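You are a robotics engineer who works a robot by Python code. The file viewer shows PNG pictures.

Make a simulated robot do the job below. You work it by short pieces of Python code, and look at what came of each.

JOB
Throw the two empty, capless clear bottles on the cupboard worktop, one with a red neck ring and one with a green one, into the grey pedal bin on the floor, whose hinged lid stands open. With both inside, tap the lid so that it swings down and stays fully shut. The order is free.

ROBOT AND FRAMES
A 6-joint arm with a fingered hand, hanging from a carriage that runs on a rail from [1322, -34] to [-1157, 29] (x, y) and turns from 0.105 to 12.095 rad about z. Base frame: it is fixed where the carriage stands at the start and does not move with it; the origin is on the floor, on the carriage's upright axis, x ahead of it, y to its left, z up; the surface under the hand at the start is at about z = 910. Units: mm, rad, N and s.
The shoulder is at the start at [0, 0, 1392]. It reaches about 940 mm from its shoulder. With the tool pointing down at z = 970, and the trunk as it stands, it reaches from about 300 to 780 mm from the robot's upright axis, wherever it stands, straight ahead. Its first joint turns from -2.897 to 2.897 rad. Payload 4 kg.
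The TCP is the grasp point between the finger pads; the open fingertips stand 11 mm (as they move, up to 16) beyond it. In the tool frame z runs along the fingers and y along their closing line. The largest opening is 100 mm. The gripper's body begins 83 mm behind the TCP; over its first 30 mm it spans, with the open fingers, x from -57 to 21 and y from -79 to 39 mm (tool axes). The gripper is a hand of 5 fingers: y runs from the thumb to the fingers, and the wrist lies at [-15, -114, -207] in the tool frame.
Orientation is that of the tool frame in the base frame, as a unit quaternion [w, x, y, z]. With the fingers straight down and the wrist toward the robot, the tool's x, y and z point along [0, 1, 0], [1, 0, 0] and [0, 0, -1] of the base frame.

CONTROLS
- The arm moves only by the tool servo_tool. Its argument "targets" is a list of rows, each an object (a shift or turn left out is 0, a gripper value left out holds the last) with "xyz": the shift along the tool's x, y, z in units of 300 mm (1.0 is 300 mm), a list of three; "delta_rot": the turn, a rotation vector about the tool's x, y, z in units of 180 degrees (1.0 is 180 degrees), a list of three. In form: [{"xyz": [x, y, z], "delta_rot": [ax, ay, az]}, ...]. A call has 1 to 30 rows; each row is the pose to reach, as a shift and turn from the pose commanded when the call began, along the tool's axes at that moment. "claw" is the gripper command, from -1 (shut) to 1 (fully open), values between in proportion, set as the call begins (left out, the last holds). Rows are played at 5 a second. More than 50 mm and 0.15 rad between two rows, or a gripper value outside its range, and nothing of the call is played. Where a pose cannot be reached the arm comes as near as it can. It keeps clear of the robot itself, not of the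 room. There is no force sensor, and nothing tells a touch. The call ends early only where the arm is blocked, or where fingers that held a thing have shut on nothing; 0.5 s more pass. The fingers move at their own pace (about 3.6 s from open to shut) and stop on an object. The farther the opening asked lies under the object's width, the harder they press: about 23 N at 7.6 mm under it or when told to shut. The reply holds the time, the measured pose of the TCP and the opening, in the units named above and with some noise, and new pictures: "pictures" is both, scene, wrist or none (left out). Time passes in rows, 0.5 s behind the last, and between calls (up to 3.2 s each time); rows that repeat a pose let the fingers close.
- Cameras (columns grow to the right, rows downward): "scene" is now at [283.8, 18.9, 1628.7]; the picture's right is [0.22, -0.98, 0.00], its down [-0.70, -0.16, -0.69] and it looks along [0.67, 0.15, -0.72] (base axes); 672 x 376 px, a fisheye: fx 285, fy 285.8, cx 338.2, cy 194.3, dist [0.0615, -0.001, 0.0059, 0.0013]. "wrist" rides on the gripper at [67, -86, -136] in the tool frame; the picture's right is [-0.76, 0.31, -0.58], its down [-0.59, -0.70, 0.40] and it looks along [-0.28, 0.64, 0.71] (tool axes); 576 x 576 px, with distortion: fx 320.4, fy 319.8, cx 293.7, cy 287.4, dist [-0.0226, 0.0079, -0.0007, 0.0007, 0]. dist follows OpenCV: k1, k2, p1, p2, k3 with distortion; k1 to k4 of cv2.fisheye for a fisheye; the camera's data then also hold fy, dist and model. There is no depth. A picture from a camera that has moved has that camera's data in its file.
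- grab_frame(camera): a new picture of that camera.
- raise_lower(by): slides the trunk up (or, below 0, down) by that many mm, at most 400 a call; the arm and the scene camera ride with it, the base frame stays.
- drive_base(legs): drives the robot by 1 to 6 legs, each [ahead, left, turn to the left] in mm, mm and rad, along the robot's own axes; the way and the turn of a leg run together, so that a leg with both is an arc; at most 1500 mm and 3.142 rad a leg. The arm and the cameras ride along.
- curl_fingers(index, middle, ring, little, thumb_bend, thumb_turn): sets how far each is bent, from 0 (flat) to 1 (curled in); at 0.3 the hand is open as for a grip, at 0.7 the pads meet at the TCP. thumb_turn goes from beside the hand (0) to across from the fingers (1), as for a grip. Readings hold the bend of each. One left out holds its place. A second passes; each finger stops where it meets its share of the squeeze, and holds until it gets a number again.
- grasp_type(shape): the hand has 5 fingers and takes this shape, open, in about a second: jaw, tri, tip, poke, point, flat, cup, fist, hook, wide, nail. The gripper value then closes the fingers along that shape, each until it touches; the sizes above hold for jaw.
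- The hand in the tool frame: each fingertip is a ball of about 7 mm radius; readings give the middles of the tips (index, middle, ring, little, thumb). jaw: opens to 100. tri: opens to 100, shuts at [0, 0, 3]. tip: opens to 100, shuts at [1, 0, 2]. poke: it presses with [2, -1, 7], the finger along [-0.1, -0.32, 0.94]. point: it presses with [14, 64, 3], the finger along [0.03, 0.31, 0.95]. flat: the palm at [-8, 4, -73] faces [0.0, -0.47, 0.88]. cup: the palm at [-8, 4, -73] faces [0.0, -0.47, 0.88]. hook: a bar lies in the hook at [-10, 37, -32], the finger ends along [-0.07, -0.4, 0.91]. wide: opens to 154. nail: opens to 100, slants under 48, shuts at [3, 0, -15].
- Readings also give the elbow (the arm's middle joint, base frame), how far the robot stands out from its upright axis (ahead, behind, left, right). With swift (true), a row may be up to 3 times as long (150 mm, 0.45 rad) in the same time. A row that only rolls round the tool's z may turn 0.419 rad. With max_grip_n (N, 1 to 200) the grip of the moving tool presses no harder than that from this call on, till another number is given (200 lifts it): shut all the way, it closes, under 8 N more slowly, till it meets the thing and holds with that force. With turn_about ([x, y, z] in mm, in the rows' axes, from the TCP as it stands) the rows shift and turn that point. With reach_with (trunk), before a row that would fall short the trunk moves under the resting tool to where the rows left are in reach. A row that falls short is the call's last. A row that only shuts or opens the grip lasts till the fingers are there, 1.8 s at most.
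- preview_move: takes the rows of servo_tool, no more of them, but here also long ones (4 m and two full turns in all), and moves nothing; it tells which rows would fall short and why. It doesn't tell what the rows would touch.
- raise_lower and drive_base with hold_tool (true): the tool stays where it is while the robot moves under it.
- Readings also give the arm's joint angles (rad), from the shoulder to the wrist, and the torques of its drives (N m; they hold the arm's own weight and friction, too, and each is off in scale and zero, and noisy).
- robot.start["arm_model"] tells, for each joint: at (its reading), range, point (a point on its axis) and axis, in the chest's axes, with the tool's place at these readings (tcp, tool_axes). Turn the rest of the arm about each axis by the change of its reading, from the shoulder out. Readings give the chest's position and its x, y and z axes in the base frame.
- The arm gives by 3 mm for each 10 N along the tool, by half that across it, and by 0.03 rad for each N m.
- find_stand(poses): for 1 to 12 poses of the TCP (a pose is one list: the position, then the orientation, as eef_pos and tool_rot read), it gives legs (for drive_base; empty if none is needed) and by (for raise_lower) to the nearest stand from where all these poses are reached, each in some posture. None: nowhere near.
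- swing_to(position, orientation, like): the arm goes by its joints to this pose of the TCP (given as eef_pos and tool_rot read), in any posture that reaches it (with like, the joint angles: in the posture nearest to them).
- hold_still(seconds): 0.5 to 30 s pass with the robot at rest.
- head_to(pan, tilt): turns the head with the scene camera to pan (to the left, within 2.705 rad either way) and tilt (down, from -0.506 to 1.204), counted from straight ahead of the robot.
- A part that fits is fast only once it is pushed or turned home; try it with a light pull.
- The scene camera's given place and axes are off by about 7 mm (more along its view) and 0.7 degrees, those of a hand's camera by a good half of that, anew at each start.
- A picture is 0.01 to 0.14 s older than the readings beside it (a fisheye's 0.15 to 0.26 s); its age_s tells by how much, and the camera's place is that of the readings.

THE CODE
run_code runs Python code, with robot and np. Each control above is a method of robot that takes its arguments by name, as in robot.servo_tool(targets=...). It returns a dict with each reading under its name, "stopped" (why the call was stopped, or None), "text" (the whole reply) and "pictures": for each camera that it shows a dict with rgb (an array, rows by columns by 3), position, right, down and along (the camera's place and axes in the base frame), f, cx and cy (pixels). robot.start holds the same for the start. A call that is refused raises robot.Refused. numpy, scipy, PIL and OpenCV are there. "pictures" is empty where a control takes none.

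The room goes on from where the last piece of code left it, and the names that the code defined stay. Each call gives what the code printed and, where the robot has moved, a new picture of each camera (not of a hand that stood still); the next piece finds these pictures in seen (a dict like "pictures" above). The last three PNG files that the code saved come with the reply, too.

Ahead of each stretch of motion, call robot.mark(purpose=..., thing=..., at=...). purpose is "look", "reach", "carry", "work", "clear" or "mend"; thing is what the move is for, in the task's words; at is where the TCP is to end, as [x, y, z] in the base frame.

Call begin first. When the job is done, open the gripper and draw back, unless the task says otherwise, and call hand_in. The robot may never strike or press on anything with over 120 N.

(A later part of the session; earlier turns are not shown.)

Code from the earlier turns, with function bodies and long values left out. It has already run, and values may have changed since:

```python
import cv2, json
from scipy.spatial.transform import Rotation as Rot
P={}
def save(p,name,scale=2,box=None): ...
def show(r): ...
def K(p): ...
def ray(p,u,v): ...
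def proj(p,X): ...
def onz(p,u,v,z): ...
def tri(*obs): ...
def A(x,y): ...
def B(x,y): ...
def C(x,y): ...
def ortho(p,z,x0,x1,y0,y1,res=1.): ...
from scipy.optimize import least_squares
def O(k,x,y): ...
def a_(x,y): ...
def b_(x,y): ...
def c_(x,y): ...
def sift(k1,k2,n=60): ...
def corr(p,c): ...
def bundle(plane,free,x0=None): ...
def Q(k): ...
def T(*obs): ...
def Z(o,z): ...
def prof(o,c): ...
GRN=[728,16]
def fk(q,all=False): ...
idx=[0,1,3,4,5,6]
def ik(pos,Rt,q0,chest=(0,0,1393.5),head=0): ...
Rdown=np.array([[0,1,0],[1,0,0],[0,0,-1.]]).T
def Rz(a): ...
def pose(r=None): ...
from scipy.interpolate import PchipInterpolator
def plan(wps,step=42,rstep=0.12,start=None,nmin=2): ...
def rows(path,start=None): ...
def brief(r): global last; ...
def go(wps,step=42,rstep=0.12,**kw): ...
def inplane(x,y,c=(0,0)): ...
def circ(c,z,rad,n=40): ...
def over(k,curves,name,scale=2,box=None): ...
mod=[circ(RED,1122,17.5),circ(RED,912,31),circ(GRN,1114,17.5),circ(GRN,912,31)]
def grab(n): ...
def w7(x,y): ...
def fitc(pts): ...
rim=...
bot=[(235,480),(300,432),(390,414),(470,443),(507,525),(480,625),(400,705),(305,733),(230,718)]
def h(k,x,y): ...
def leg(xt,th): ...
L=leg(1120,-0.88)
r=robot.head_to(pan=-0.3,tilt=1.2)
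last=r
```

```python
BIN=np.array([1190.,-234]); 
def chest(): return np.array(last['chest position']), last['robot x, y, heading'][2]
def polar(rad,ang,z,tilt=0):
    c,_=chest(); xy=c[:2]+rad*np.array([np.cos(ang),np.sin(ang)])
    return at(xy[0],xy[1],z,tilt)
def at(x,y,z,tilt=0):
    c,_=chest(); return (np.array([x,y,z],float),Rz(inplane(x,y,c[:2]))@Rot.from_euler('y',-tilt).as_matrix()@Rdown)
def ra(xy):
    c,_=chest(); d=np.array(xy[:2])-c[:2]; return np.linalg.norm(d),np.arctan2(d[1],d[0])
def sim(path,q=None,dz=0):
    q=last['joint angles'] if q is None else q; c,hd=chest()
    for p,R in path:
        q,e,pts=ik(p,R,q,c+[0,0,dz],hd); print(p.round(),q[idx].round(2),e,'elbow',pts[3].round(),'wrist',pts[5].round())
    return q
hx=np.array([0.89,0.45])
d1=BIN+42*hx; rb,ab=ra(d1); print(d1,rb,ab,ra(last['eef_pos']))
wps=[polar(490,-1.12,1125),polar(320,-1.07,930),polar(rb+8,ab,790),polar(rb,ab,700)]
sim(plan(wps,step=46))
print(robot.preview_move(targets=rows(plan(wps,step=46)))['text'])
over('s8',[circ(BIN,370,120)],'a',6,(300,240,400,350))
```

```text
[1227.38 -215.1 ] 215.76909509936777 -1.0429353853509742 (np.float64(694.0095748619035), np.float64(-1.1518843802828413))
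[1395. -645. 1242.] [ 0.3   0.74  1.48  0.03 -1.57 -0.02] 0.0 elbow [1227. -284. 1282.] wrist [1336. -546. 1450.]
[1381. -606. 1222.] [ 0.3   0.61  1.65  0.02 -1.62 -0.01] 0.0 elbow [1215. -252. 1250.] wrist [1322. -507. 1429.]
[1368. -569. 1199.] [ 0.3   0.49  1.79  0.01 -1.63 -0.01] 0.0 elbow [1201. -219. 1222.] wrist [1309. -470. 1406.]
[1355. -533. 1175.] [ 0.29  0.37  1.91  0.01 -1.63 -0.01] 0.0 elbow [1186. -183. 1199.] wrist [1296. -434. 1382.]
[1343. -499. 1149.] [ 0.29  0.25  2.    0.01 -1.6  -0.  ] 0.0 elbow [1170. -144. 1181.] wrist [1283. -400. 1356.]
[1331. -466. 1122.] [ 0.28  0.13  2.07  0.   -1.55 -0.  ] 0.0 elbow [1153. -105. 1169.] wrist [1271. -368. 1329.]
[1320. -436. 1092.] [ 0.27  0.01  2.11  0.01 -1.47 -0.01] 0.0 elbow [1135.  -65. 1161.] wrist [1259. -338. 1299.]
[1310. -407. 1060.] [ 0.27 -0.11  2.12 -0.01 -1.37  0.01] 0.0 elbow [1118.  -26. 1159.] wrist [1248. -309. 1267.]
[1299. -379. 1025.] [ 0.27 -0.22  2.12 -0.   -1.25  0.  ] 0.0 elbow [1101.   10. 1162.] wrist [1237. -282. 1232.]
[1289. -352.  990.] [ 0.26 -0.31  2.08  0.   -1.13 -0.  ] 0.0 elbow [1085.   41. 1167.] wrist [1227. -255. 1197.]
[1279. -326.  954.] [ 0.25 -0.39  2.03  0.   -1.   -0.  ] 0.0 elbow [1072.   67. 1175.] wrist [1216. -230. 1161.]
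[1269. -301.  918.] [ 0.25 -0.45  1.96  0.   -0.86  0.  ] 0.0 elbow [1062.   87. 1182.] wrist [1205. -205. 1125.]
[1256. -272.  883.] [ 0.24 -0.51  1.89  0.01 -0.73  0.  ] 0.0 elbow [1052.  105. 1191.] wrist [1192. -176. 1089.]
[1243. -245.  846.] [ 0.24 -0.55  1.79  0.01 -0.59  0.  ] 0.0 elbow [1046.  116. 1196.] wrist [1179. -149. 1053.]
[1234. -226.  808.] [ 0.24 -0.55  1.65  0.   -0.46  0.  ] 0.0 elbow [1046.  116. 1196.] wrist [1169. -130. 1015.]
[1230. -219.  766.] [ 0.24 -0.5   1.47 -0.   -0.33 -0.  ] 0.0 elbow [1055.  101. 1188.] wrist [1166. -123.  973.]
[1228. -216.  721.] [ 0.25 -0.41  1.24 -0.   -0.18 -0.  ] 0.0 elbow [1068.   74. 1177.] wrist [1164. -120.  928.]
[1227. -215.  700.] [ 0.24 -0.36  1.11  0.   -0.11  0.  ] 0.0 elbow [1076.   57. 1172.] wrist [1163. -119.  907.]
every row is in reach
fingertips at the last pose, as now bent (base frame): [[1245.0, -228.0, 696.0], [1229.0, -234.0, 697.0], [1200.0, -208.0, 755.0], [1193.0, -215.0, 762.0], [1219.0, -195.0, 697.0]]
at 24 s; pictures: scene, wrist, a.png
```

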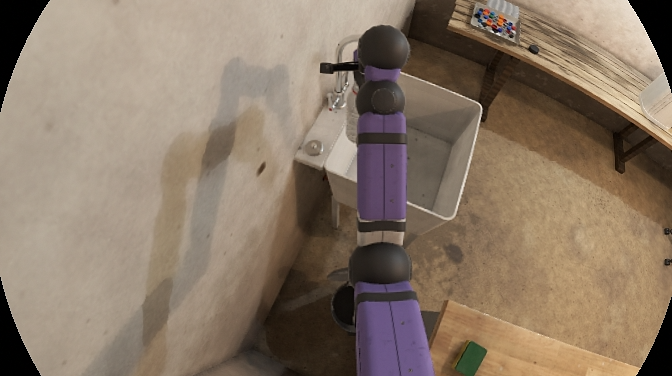

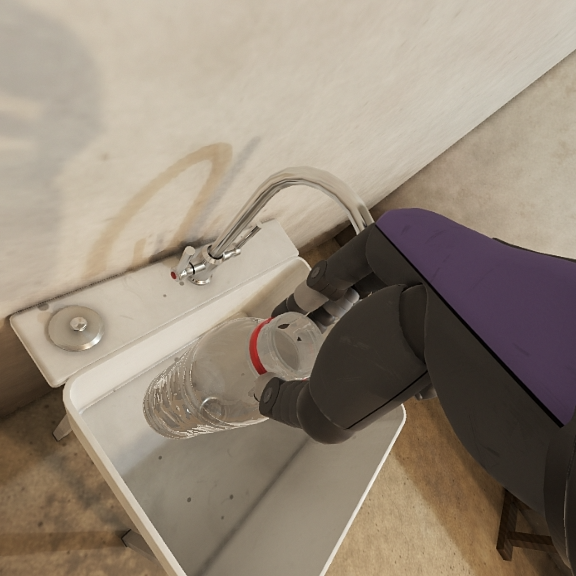

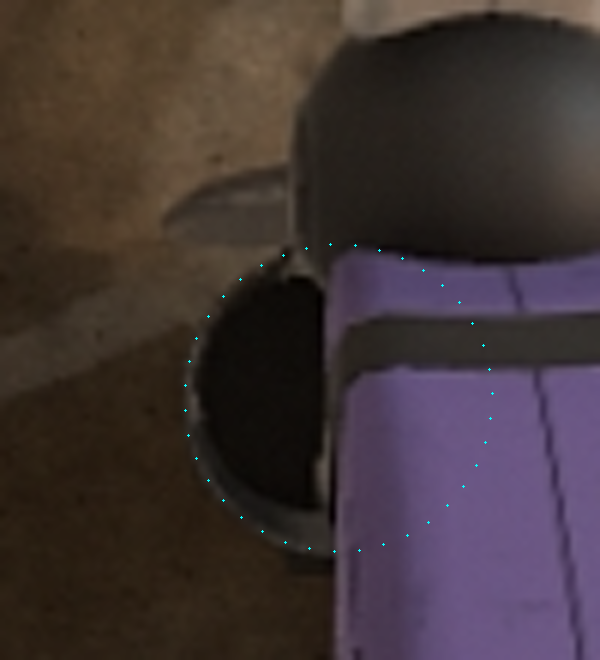

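```python
robot.mark(purpose='carry',thing='clear bottle with the red neck ring',at=[1227,-215,490])
r=go(wps,step=46)
grab(9); over('s9',[circ(BIN,370,120)],'a',5,(270,210,440,376)); over('w9',[circ(BIN,370,120)],'b',2)
```

```text
stopped None
clock 27.9
eef_pos [1229.0, -217.3, 701.6]
tool_rot [0.002, 0.974, 0.229, 0.001]
grip_width 25.2
bend [0.61, 0.63, 1.0, 1.0, 0.56, 1.0]
fingertips [[9.1, 16.8, 3.8], [-7.5, 15.7, 2.7], [-22.0, -19.6, -54.6], [-31.9, -16.7, -63.4], [1.6, -24.1, 2.5]]
joint angles [0.229, -0.361, 0.0, 1.124, 0.009, -0.112, 0.01]
elbow [1071.1, 56.4, 1173.1]
robot x, y, heading [1119.7, -31.9, -0.867]
chest position [1118.7, -28.8, 1532.4]
at 28 s; pictures: scene, wrist, a.png, b.png
```

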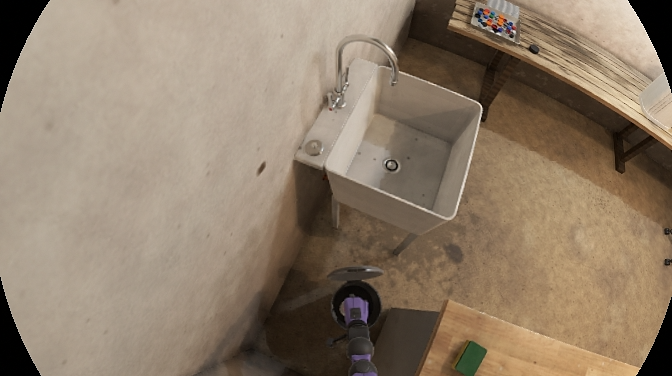

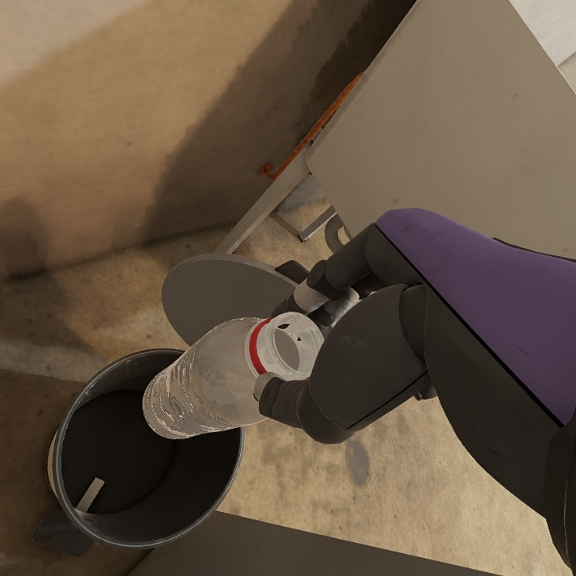

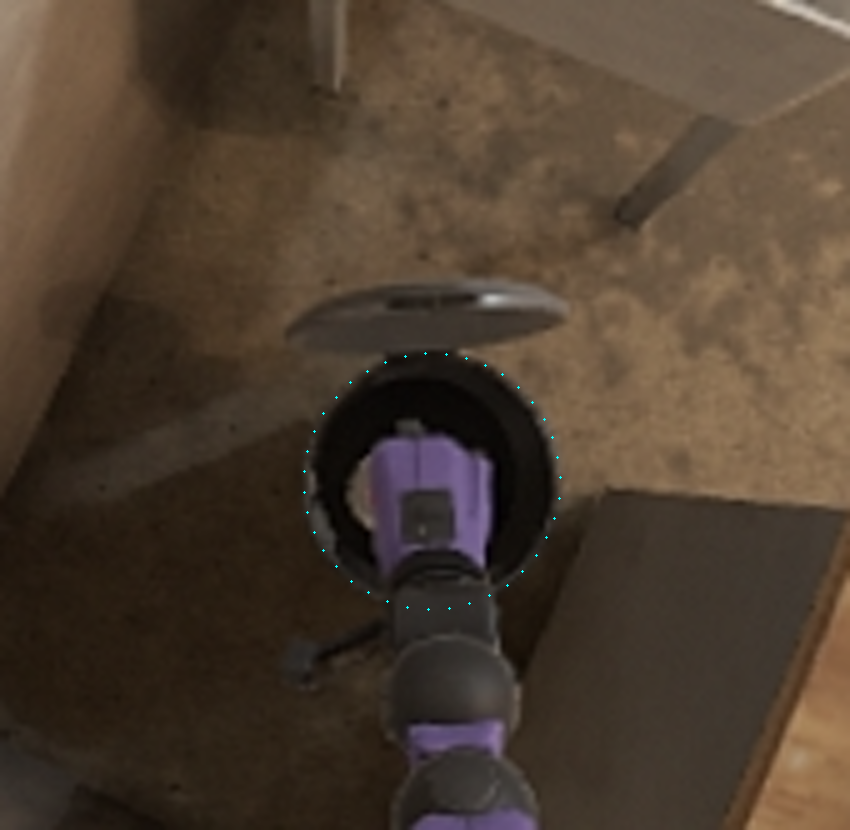

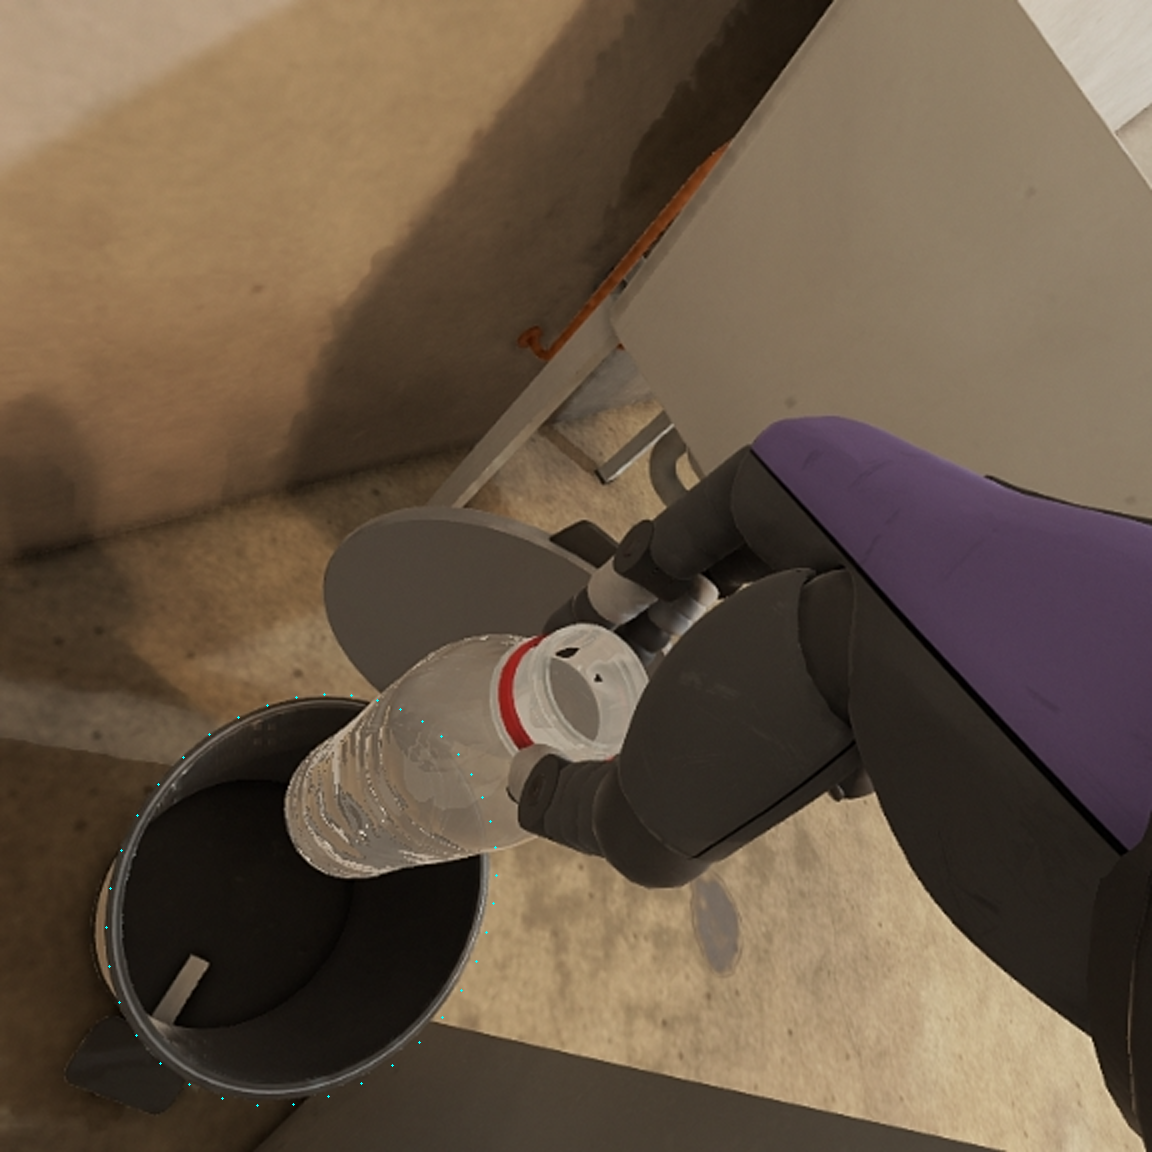

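```python
rim9=[h('w9',*p) for p in[(330,698),(260,710),(200,748),(150,808),(120,870),(110,930),(123,1000),(165,1062),(225,1092),(290,1097),(360,1074),(430,1022),(472,952),(489,880)]]
rim7=[w7(*p) for p in rim]
def f(x): return [np.linalg.norm(onz(Q(o[0]),o[1],o[2],x[2])[:2]-x[:2])-x[3] for o in rim9+rim7]
s=least_squares(f,[1190,-234,370,120]); print(s.x,np.abs(s.fun).max()); BIN=s.x[:2]; ZR=s.x[2]; RB=s.x[3]
off=np.linalg.norm(np.array(last['eef_pos'][:2])-BIN); print('off centre',off)
if off<55:
    r=robot.raise_lower(by=float(ZR+115-last['eef_pos'][2])); brief(r)
    grab(10); save(P['w10'],'a',2)
```

```text
[1190.724 -233.091  364.088  118.76 ] 3.8012993026086974
off centre 41.40566616257424
stopped None
clock 31.2
eef_pos [1229.6, -217.2, 480.3]
tool_rot [0.001, 0.974, 0.229, 0.001]
grip_width 25.2
bend [0.61, 0.63, 1.0, 1.0, 0.56, 1.0]
fingertips [[9.1, 16.8, 3.8], [-7.5, 15.7, 2.7], [-22.0, -19.6, -54.6], [-31.9, -16.7, -63.4], [-0.1, -24.0, 3.6]]
joint angles [0.225, -0.363, 0.0, 1.127, 0.01, -0.113, 0.012]
elbow [1072.1, 59.9, 950.0]
robot x, y, heading [1119.7, -31.9, -0.867]
chest position [1118.9, -30.0, 1308.7]
at 31 s; pictures: scene, wrist, a.png
```

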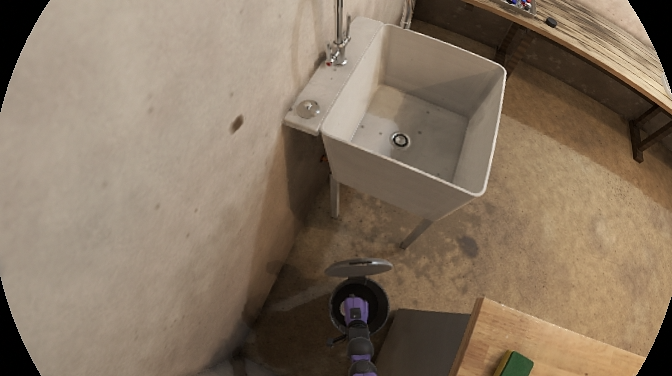

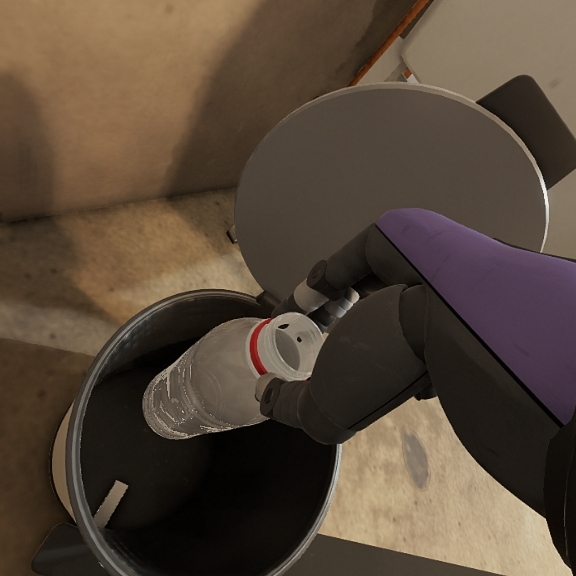

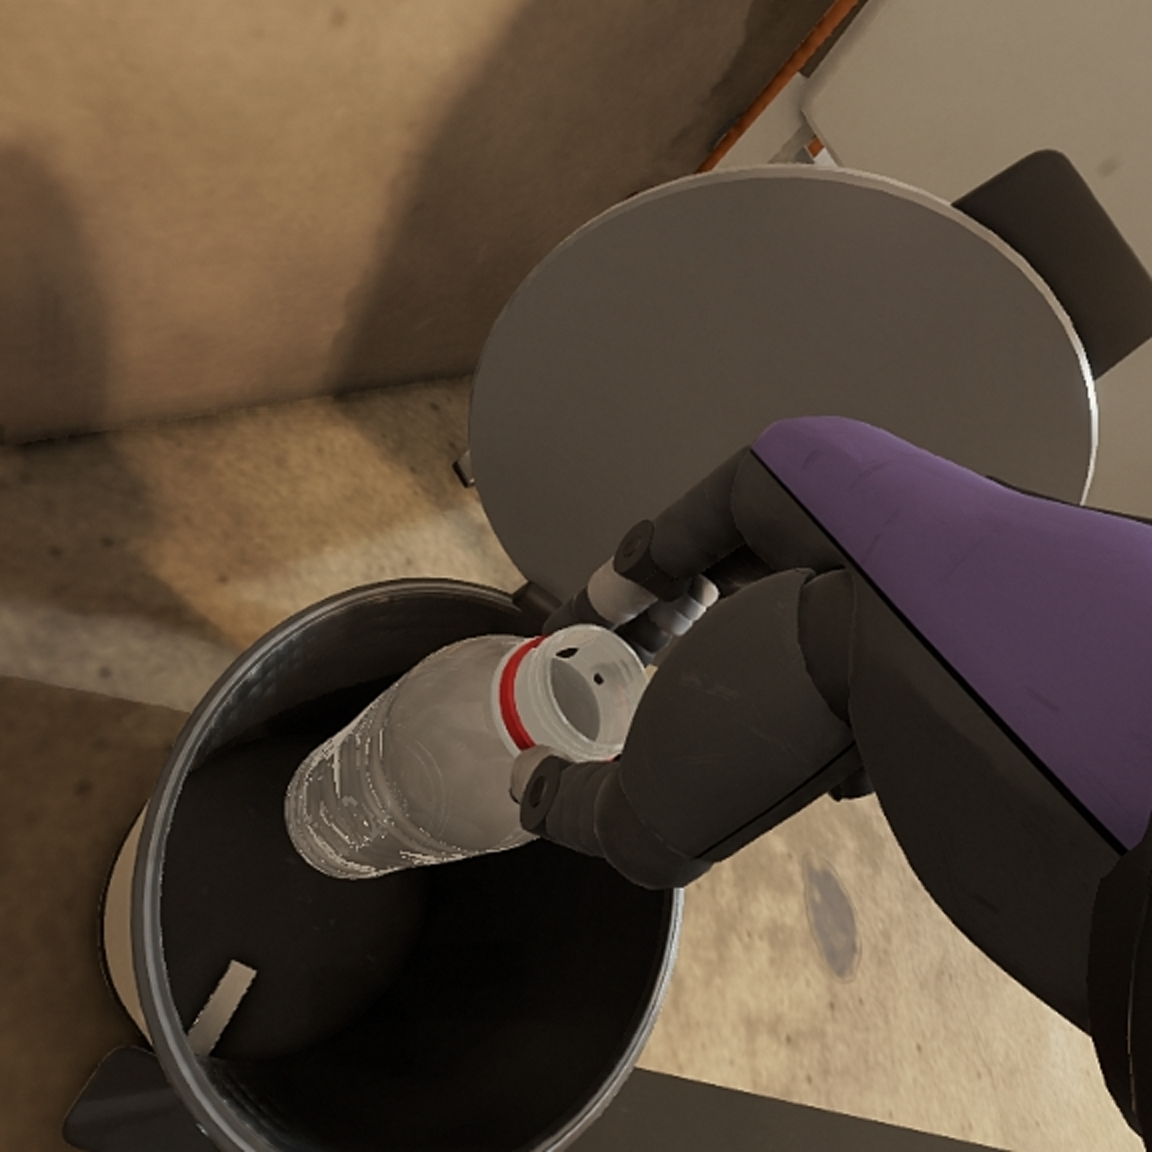

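```python
robot.mark(purpose='clear',thing='clear bottle with the red neck ring',at=[1229,-217,480])
r=robot.servo_tool(targets=[{}],claw=0.4); brief(r)
grab(11)
def gam(p,g=0.55): return (255*(p['rgb']/255.)**g).astype(np.uint8)
save(gam(P['w11']),'a',2)
```

```text
stopped None
clock 32.9
eef_pos [1229.1, -217.6, 480.5]
tool_rot [0.001, 0.974, 0.229, 0.001]
grip_width 68.1
bend [0.43, 0.42, 0.94, 0.96, 0.42, 0.99]
fingertips [[7.9, 41.8, 3.2], [-7.7, 41.7, 3.7], [-23.4, -16.7, -41.3], [-33.3, -16.0, -49.3], [0.5, -43.0, 2.5]]
joint angles [0.227, -0.361, 0.0, 1.122, 0.009, -0.112, 0.01]
elbow [1073.8, 58.0, 948.5]
robot x, y, heading [1119.7, -31.9, -0.867]
chest position [1118.9, -30.1, 1308.7]
at 33 s; pictures: scene, wrist, a.png
```

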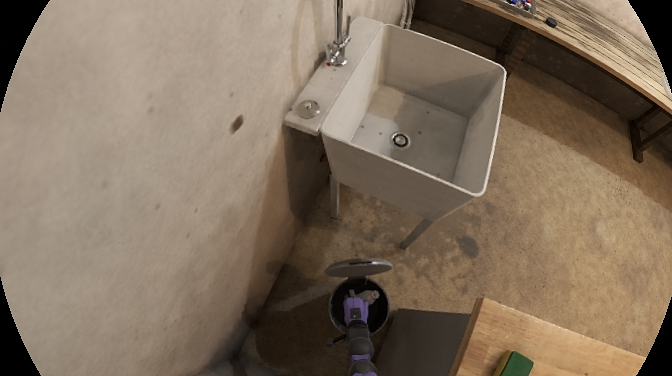

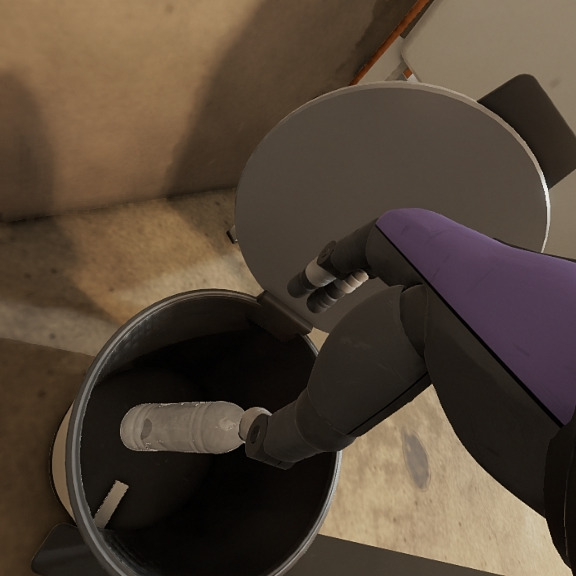

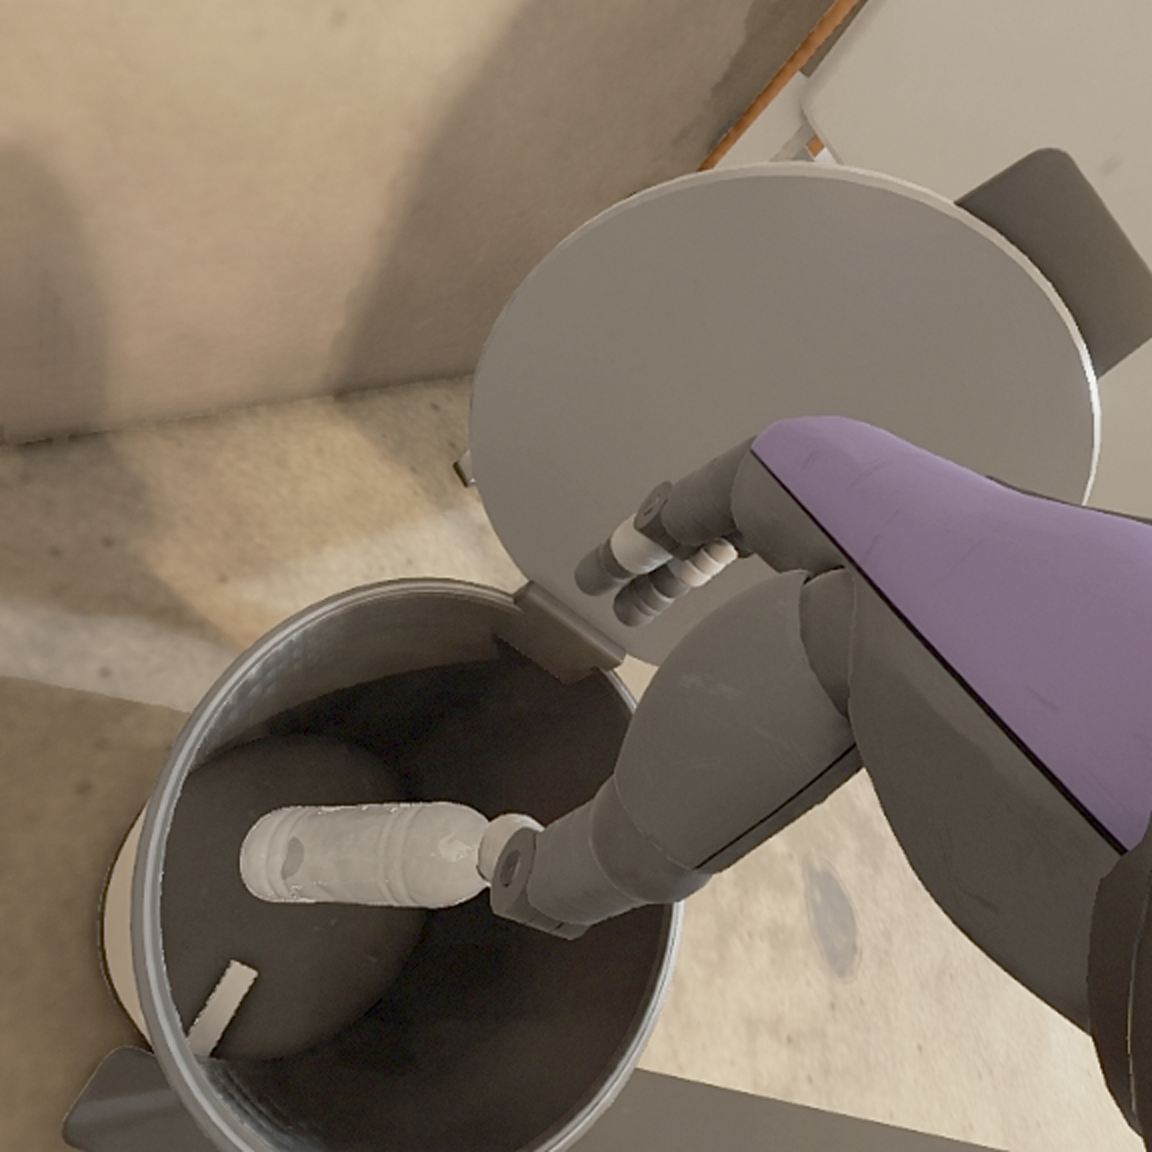

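```python
lid11=[h('w11',*p) for p in[(527,580),(490,525),(470,450),(478,370),(510,305),(570,245),(650,198),(780,177),(880,188),(960,222),(1030,280),(1078,355),(1094,430),(1085,495),(655,665)]]
lid9=[h('w9',*p) for p in[(380,691),(345,650),(324,590),(340,548),(420,521),(480,528),(540,547),(585,572)]]
lid7=[w7(*p) for p in[(620,550),(645,625),(700,686),(740,660),(757,580),(752,490)]]
def lidax(x):
    b=np.array([np.cos(x[3]),np.sin(x[3]),0]); a=np.array([-b[1],b[0],0]); u=np.sin(x[4])*b+np.cos(x[4])*np.array([0,0,1]); n=np.cross(a,u); return a,u,n
def onlid(o,x,off=0):
    a,u,n=lidax(x); oo,d=ray(Q(o[0]),o[1],o[2]); return oo+d*((x[:3]+off*n-oo)@n)/(d@n)
def lidcirc(x,N=720):
    a,u,n=lidax(x); t=np.linspace(0,2*np.pi,N)[:,None]; return x[:3]+x[5]*(np.cos(t)*a+np.sin(t)*u)
def f(x):
    c=lidcirc(x); out=[]
    for L in(lid11,lid9,lid7):
        uv=proj(Q(L[0][0]),c).astype(np.float32)
        out+=[cv2.pointPolygonTest(uv,(o[1],o[2]),True) for o in L]
    return out
s=least_squares(f,[1250,-350,490,-1.1,0.1,120],diff_step=1e-3,x_scale=[1,1,1,.01,.01,1]); LID=s.x; print(LID,np.abs(s.fun).max())
print('tab',[onlid(h('w11',*p),LID,6).round() for p in[(957,201),(1052,147),(1150,270),(1099,376)]])
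print('tab corner',T(h('w11',1052,147),h('w9',587,520),('w6',234,233)))
print('hinge',[onlid(h('w11',*p),LID).round() for p in[(532,580),(627,654)]])
print('red bottle base',Z(h('w11',275,855),25),'mouth',T(('s11',375,294),h('w11',520,850)))
over('s11',[lidcirc(LID,50)],'a',6,(300,240,420,360))
rg,ag=ra(GRN); ag-=2*np.pi; print(rg,ag)
p,R=pose(); dz=256
wps=[polar(245,-1.15,860),polar(320,-1.6,1020),polar(385,-2.3,1150),polar(rg,-2.9,1172),polar(rg,ag,1162)]
path=plan(wps,step=46,rstep=0.135,start=(p+[0,0,dz],R)); print(len(path)); q=sim(path,dz=dz); print(last['trunk travel left (down, up)'])
```

```text
[1248.85  -354.887  471.799   -1.112    0.058  123.479] 1.5578640836407185
tab [array([1290., -349.,  592.]), array([1285., -353.,  615.]), array([1242., -374.,  617.]), array([1221., -383.,  593.])]
tab corner (array([1285.8, -357.8,  614.9]), [np.float64(0.2), np.float64(0.2), np.float64(0.1)])
hinge [array([1275., -334.,  355.]), array([1212., -365.,  354.])]
red bottle base [1213.7 -235.7   25. ] mouth (array([1135.9, -313.7,  222.8]), [np.float64(0.4), np.float64(0.4)])
393.60896839376016 -3.2589834018597568
23
[1229. -222.  758.] [ 0.24 -0.41  1.26  0.01 -0.2   0.01] 0.0 elbow [1068.   72. 1210.] wrist [1166. -125.  964.]
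[1226. -234.  803.] [ 0.27 -0.48  1.48  0.02 -0.35  0.02] 0.0 elbow [1060.   97. 1219.] wrist [1167. -135. 1010.]
[1221. -248.  845.] [ 0.32 -0.53  1.66  0.01 -0.49  0.  ] 0.0 elbow [1061.  113. 1225.] wrist [1166. -147. 1052.]
[1213. -265.  884.] [ 0.34 -0.55  1.8   0.04 -0.61  0.02] 0.0 elbow [1062.  121. 1228.] wrist [1165. -161. 1091.]
[1196. -291.  921.] [ 0.43 -0.54  1.92  0.05 -0.73  0.02] 0.0 elbow [1076.  122. 1227.] wrist [1157. -182. 1128.]
[1171. -317.  956.] [ 0.56 -0.51  2.01  0.03 -0.86  0.  ] 0.0 elbow [1097.  115. 1222.] wrist [1143. -206. 1163.]
[1143. -339.  988.] [ 0.67 -0.47  2.09  0.01 -0.97 -0.  ] 0.0 elbow [1115.  103. 1216.] wrist [1125. -226. 1195.]
[1113. -350. 1017.] [ 0.77 -0.44  2.16 -0.   -1.07  0.  ] 0.0 elbow [1127.   94. 1213.] wrist [1106. -235. 1224.]
[1081. -349. 1043.] [ 0.85 -0.43  2.23  0.04 -1.16 -0.02] 0.0 elbow [1136.   90. 1212.] wrist [1086. -234. 1250.]
[1041. -347. 1070.] [ 1.   -0.4   2.3  -0.02 -1.25  0.01] 0.0 elbow [1151.   76. 1209.] wrist [1059. -233. 1277.]
[ 996. -342. 1095.] [ 1.44 -0.27  2.33 -1.05 -1.34  0.76] 0.0 elbow [1160.   15. 1197.] wrist [1027. -231. 1302.]
[ 951. -336. 1117.] [ 1.12 -0.27  2.36  0.46 -1.44 -0.38] 0.0 elbow [1144.   28. 1197.] wrist [ 994. -229. 1324.]
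[ 909. -329. 1135.] [ 1.3  -0.21  2.37  0.22 -1.51 -0.2 ] 0.0 elbow [1143.    5. 1194.] wrist [ 963. -227. 1342.]
[ 872. -320. 1148.] [ 1.44 -0.16  2.35  0.05 -1.55 -0.05] 0.0 elbow [1133.  -15. 1192.] wrist [ 937. -225. 1355.]
[ 840. -305. 1155.] [ 1.55 -0.11  2.34 -0.1  -1.58  0.11] 0.0 elbow [1123.  -27. 1192.] wrist [ 916. -219. 1362.]
[ 808. -275. 1161.] [ 1.67 -0.09  2.34 -0.12 -1.6   0.13] 0.0 elbow [1117.  -32. 1192.] wrist [ 894. -198. 1368.]
[ 778. -233. 1166.] [ 1.79 -0.08  2.35 -0.07 -1.62  0.07] 0.0 elbow [1113.  -33. 1192.] wrist [ 873. -167. 1373.]
[ 754. -186. 1170.] [ 1.91 -0.08  2.36 -0.01 -1.63  0.01] 0.0 elbow [1110.  -33. 1192.] wrist [ 856. -132. 1377.]
[ 739. -140. 1172.] [ 2.03 -0.08  2.36  0.01 -1.64 -0.01] 0.0 elbow [1110.  -32. 1192.] wrist [ 846.  -98. 1379.]
[ 734.  -97. 1172.] [ 2.14 -0.09  2.38 -0.02 -1.64  0.02] 0.0 elbow [1115.  -31. 1192.] wrist [ 845.  -68. 1378.]
[ 730.  -52. 1169.] [ 2.26 -0.1   2.38 -0.02 -1.63  0.02] 0.0 elbow [1118.  -30. 1192.] wrist [ 844.  -36. 1376.]
[ 728.   -6. 1165.] [ 2.38 -0.1   2.36 -0.01 -1.62  0.01] 0.0 elbow [1119.  -30. 1192.] wrist [ 843.   -2. 1371.]
[ 728.   16. 1162.] [ 2.43 -0.1   2.35 -0.   -1.61  0.  ] 0.0 elbow [1118.  -30. 1192.] wrist [ 843.   13. 1369.]
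[-343.0, 257.0]
at 33 s; pictures: a.png
```

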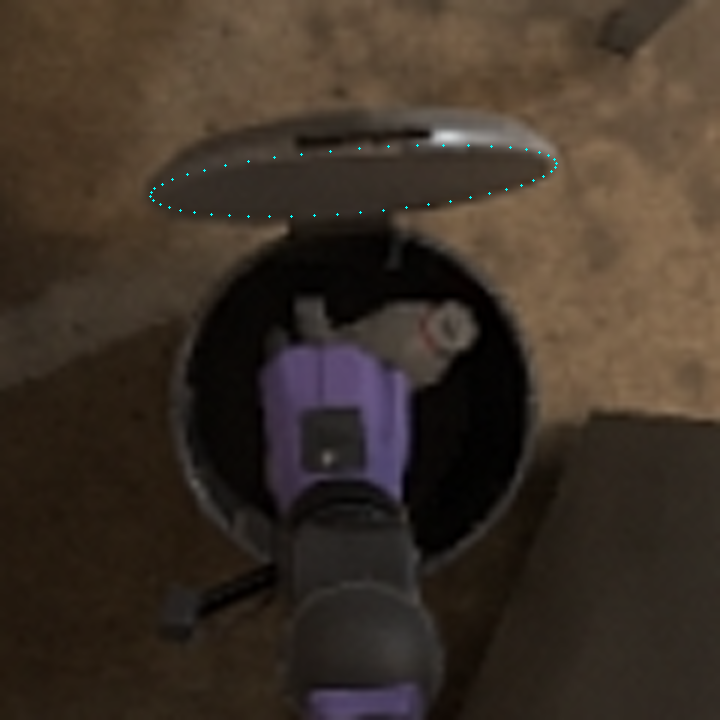

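```python
def planp(pw,step=46,rstep=0.135,a0=None,t0=0):
    p,R=pose(); r0,an=ra(p)
    an+=2*np.pi*np.round((pw[0][1]-an)/(2*np.pi))
    W=np.array([[r0,an,p[2],t0]]+[list(w)+[0]*(4-len(w)) for w in pw],float)
    X=np.array([polar(*w)[0] for w in W]); s=np.r_[0,np.cumsum(np.linalg.norm(np.diff(X,axis=0),axis=1))]
    f=PchipInterpolator(s,W); u=np.linspace(0,s[-1],400); D=f(u); X=np.array([polar(*w)[0] for w in D])
    c=np.r_[0,np.cumsum(np.maximum(np.linalg.norm(np.diff(X,axis=0),axis=1)/step,np.hypot(np.diff(D[:,1]),np.diff(D[:,3]))/rstep))]
    n=max(2,int(np.ceil(c[-1]+1.1))); w=np.ones(n)
    if n>2: w[0]=w[-1]=.45
    return [polar(*f(t)) for t in np.interp(np.cumsum(w)/w.sum()*c[-1],c,u)]
robot.mark(purpose='clear',thing='grey pedal bin',at=[1229,-217,735])
r=robot.raise_lower(by=254); brief(r)
rg,ag=ra(GRN); ag-=2*np.pi
path=planp([(250,-1.17,860),(325,-1.65,1015),(385,-2.3,1135),(rg,-2.85,1166),(rg,ag,1160)])
sim(path); pv=robot.preview_move(targets=rows(path))['text']; print(pv)
if pv.startswith('every row'):
    robot.mark(purpose='reach',thing='clear bottle with the green neck ring',at=[728,16,1104])
    r=robot.servo_tool(targets=rows(path)); brief(r); grab(12); over('w12',mod[2:],'a')
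```

```text
stopped None
clock 36.6
eef_pos [1229.6, -217.4, 733.3]
tool_rot [0.001, 0.974, 0.229, 0.001]
grip_width 68.1
bend [0.43, 0.42, 0.94, 0.96, 0.42, 0.99]
fingertips [[7.9, 41.8, 3.2], [-7.7, 41.7, 3.7], [-23.4, -16.7, -41.3], [-33.0, -16.9, -48.7], [0.5, -43.0, 2.5]]
joint angles [0.229, -0.361, 0.0, 1.121, 0.009, -0.11, 0.01]
elbow [1076.6, 55.2, 1203.3]
robot x, y, heading [1119.7, -31.9, -0.867]
chest position [1118.8, -30.0, 1564.6]
[1229. -222.  753.] [ 0.25 -0.4   1.23  0.   -0.19  0.  ] 0.0 elbow [1070.   69. 1208.] wrist [1166. -126.  960.]
[1227. -234.  795.] [ 0.28 -0.47  1.44  0.   -0.33  0.  ] 0.0 elbow [1064.   92. 1216.] wrist [1167. -136. 1002.]
[1221. -250.  836.] [ 0.33 -0.51  1.62  0.   -0.46  0.  ] 0.0 elbow [1064.  109. 1223.] wrist [1166. -149. 1043.]
[1212. -268.  875.] [ 0.39 -0.53  1.77  0.   -0.59  0.  ] 0.0 elbow [1070.  118. 1226.] wrist [1163. -164. 1082.]
[1197. -289.  910.] [ 0.47 -0.53  1.88  0.   -0.7   0.  ] 0.0 elbow [1082.  121. 1226.] wrist [1155. -182. 1117.]
[1175. -311.  942.] [ 0.56 -0.51  1.97  0.   -0.81  0.  ] 0.0 elbow [1097.  118. 1223.] wrist [1144. -200. 1149.]
[1148. -330.  971.] [ 0.66 -0.49  2.05  0.   -0.91  0.  ] 0.0 elbow [1112.  110. 1219.] wrist [1128. -217. 1178.]
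[1117. -346.  997.] [ 0.76 -0.45  2.11  0.   -1.01  0.  ] 0.0 elbow [1126.   98. 1214.] wrist [1108. -231. 1204.]
[1082. -357. 1023.] [ 0.86 -0.41  2.16  0.   -1.1   0.  ] 0.0 elbow [1137.   84. 1210.] wrist [1085. -242. 1230.]
[1046. -363. 1047.] [ 0.96 -0.37  2.2   0.   -1.19 -0.  ] 0.0 elbow [1144.   66. 1205.] wrist [1061. -249. 1254.]
[1008. -366. 1070.] [ 1.06 -0.32  2.24  0.   -1.27 -0.  ] 0.0 elbow [1148.   47. 1201.] wrist [1035. -253. 1277.]
[ 970. -362. 1091.] [ 1.17 -0.27  2.27  0.   -1.35 -0.  ] 0.0 elbow [1148.   28. 1197.] wrist [1007. -254. 1298.]
[ 931. -353. 1109.] [ 1.27 -0.23  2.29 -0.   -1.42  0.  ] 0.0 elbow [1144.   10. 1195.] wrist [ 980. -249. 1316.]
[ 893. -337. 1125.] [ 1.38 -0.19  2.31 -0.   -1.47  0.  ] 0.0 elbow [1139.   -5. 1193.] wrist [ 953. -238. 1332.]
[ 858. -313. 1136.] [ 1.49 -0.16  2.32 -0.   -1.51  0.  ] 0.0 elbow [1135.  -14. 1192.] wrist [ 928. -222. 1343.]
[ 826. -284. 1146.] [ 1.6  -0.14  2.33 -0.   -1.55  0.  ] 0.0 elbow [1130.  -21. 1192.] wrist [ 905. -201. 1352.]
[ 797. -252. 1154.] [ 1.71 -0.12  2.34 -0.   -1.58  0.  ] 0.0 elbow [1125.  -26. 1192.] wrist [ 886. -178. 1361.]
[ 773. -215. 1161.] [ 1.82 -0.1   2.35 -0.   -1.6   0.  ] 0.0 elbow [1120.  -29. 1192.] wrist [ 869. -152. 1367.]
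[ 754. -176. 1165.] [ 1.93 -0.09  2.36 -0.   -1.62  0.  ] 0.0 elbow [1117.  -31. 1192.] wrist [ 856. -124. 1372.]
[ 739. -135. 1166.] [ 2.04 -0.09  2.36 -0.   -1.62  0.  ] 0.0 elbow [1115.  -31. 1192.] wrist [ 847.  -94. 1373.]
[ 730.  -91. 1166.] [ 2.16 -0.09  2.36 -0.   -1.62  0.  ] 0.0 elbow [1116.  -30. 1192.] wrist [ 842.  -63. 1373.]
[ 726.  -48. 1165.] [ 2.27 -0.09  2.36 -0.   -1.62  0.  ] 0.0 elbow [1116.  -30. 1192.] wrist [ 840.  -32. 1372.]
[ 726.   -4. 1162.] [ 2.38 -0.1   2.35 -0.   -1.61  0.  ] 0.0 elbow [1118.  -30. 1192.] wrist [ 841.   -1. 1369.]
[ 728.   16. 1160.] [ 2.43 -0.1   2.35 -0.   -1.6   0.  ] 0.0 elbow [1119.  -30. 1192.] wrist [ 843.   13. 1367.]
every row is in reach
fingertips at the last pose, as now bent (base frame): [[686.0, 17.0, 1158.0], [688.0, 33.0, 1157.0], [749.0, 38.0, 1202.0], [749.0, 48.0, 1210.0], [771.0, 11.0, 1158.0]]
stopped None
clock 42.2
eef_pos [728.6, 16.8, 1161.1]
tool_rot [-0.001, -0.65, 0.76, -0.004]
grip_width 68.1
bend [0.43, 0.42, 0.94, 0.96, 0.42, 0.99]
fingertips [[7.9, 41.8, 3.2], [-7.7, 41.7, 3.7], [-23.4, -16.7, -41.3], [-33.0, -16.9, -48.7], [0.5, -43.0, 2.5]]
joint angles [2.426, -0.101, 0.0, 2.356, 0.026, -1.613, -0.021]
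elbow [1117.9, -29.8, 1190.5]
robot x, y, heading [1119.7, -31.8, -0.867]
chest position [1118.8, -30.1, 1564.3]
at 42 s; pictures: scene, wrist, a.png
```

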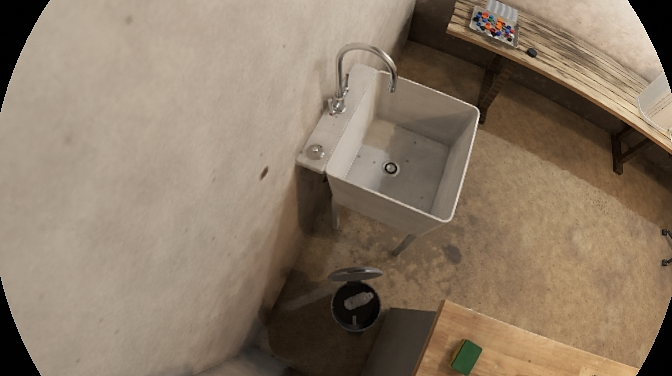

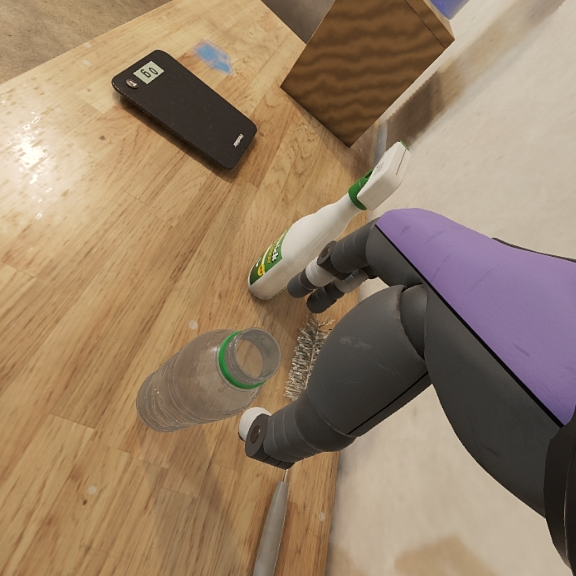

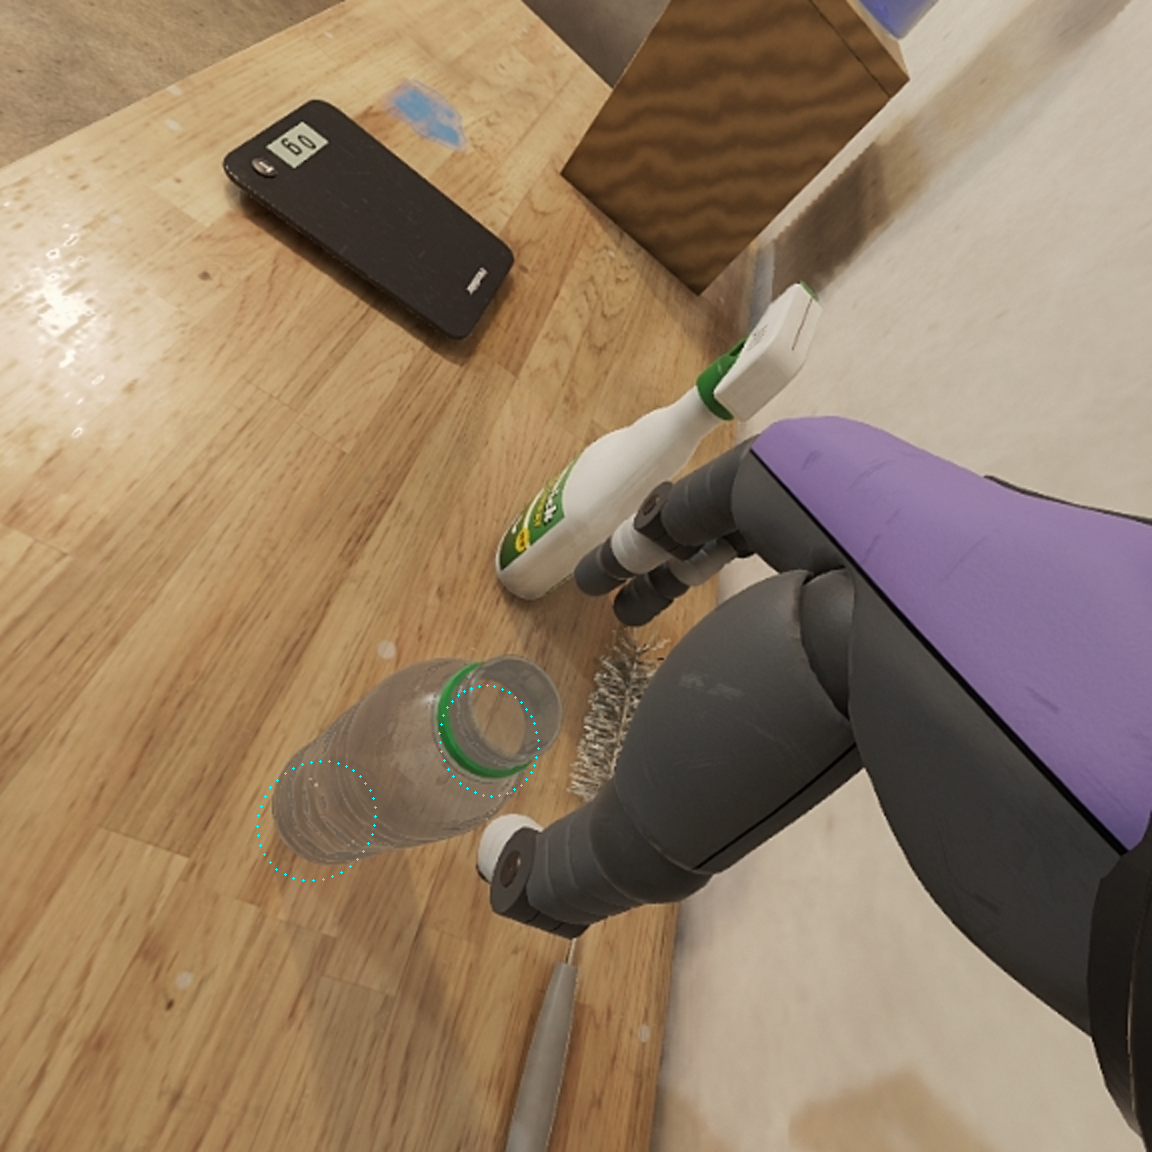

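```python
print('spots',Z(h('w12',386,649),909),'was 624.5,9.7;',Z(h('w12',644,1032),909),'was 935.6,156.4;',Z(h('w12',184,980),909),Z(h('w4',85,479),909), Z(h('w12',205,274),909),'was 424.6,-212.7')
for z in(1110,1114,1118,1122): print(z,Z(h('w12',511,711),z),Z(a_(414,195),z),Z(h('s4',473,361),z))
print(T(h('w12',511,711),a_(414,195),b_(335,563)))
mo=[h('w12',*p) for p in[(510,656),(540,666),(558,695),(560,720),(547,752),(510,766),(478,753),(462,715),(474,674)]]
for z in(1114,1118): print(z,fitc([Z(o,z) for o in mo]))
ba=[h('w12',*p) for p in[(283,768),(273,800),(280,833),(300,855),(330,862)]]
print(fitc([Z(o,914) for o in ba]))
save(P['w12'],'a',6,(125,310,295,445)); over('s12',[circ(BIN,ZR,RB)],'b',8,(315,255,395,345))
```

```text
spots [619.1  13.1 909. ] was 624.5,9.7; [784.3 262.1 909. ] was 935.6,156.4; [811.4 -10.9 909. ] [817.9 -17.5 909. ] [ 421.2 -209.5  909. ] was 424.6,-212.7
1110 [ 714.5   21.9 1110. ] [ 732.4   15.2 1110. ] [ 731.    15.1 1110. ]
1114 [ 716.4   20.2 1114. ] [ 728.9   15.2 1114. ] [ 727.3   14.7 1114. ]
1118 [ 718.3   18.4 1118. ] [ 725.4   15.3 1118. ] [ 723.6   14.4 1118. ]
1122 [ 720.1   16.6 1122. ] [ 721.9   15.3 1122. ] [ 719.9   14.  1122. ]
(array([ 720.4,   15.2, 1122.6]), [np.float64(1.1), np.float64(0.7), np.float64(1.5)])
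1114 (array([715.4,  20.9,  18.9]), np.float64(1.1))
1118 (array([717.3,  19.2,  18.5]), np.float64(1.1))
(array([714.9,  20.6,  33.8]), np.float64(0.3))
at 42 s; pictures: a.png, b.png
```

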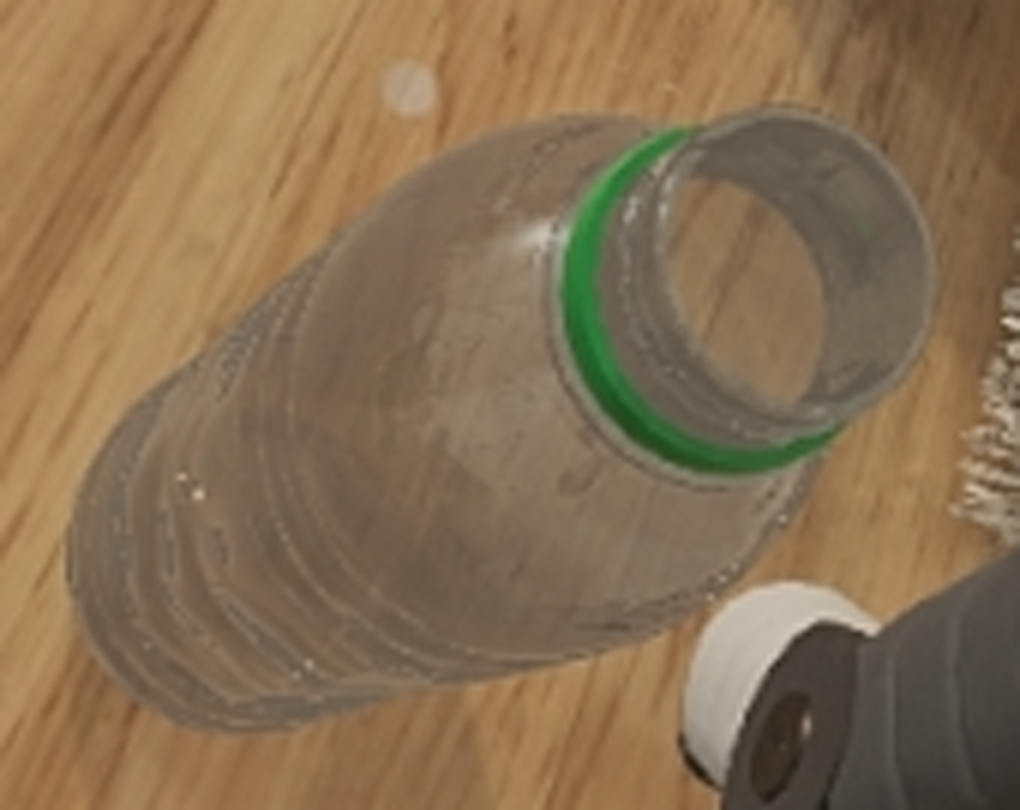

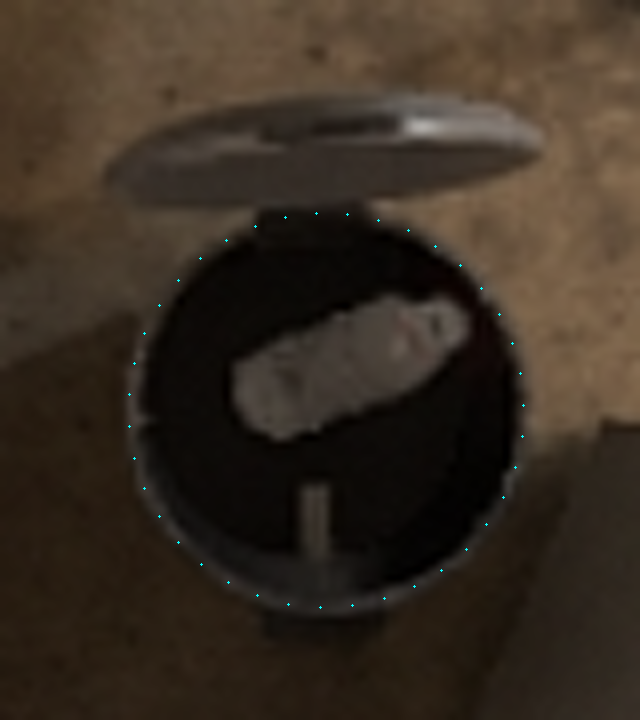

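```python
tG=[718.5,18.2,1110]
robot.mark(purpose='reach',thing='clear bottle with the green neck ring',at=tG)
r=go([at(720,18,1142),at(*tG)],step=22,claw=0.2)
r=robot.servo_tool(targets=[{}],claw=-1,max_grip_n=10,pictures='wrist'); brief(r)
P['w13']=r['pictures']['wrist']; save(P['w13'],'a',3,(130,220,420,500))
```

```text
stopped None
clock 43.6
eef_pos [719.7, 19.8, 1109.1]
tool_rot [0.002, -0.648, 0.762, 0.003]
grip_width 61.5
bend [0.46, 0.46, 0.93, 0.96, 0.46, 1.0]
fingertips [[7.9, 36.8, 3.9], [-7.7, 37.1, 4.1], [-24.3, -16.9, -41.7], [-33.0, -16.9, -48.7], [-0.3, -38.2, 3.6]]
joint angles [2.519, -0.141, 0.0, 2.222, -0.333, -1.426, 0.257]
elbow [1136.4, -33.6, 1191.3]
robot x, y, heading [1119.7, -31.9, -0.867]
chest position [1118.8, -30.1, 1564.6]
stopped None
clock 46.0
eef_pos [719.6, 19.5, 1108.6]
tool_rot [0.002, -0.649, 0.76, 0.003]
grip_width 37.6
bend [0.49, 0.62, 0.97, 1.0, 0.57, 1.0]
fingertips [[9.1, 32.0, 5.4], [-9.0, 16.6, 3.3], [-23.0, -18.0, -46.0], [-32.1, -16.9, -54.7], [2.7, -21.6, 2.4]]
joint angles [2.515, -0.143, 0.0, 2.224, -0.321, -1.426, 0.248]
elbow [1136.4, -33.6, 1191.3]
robot x, y, heading [1119.7, -31.9, -0.867]
chest position [1118.8, -30.1, 1564.6]
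at 46 s; pictures: scene, wrist, a.png
```

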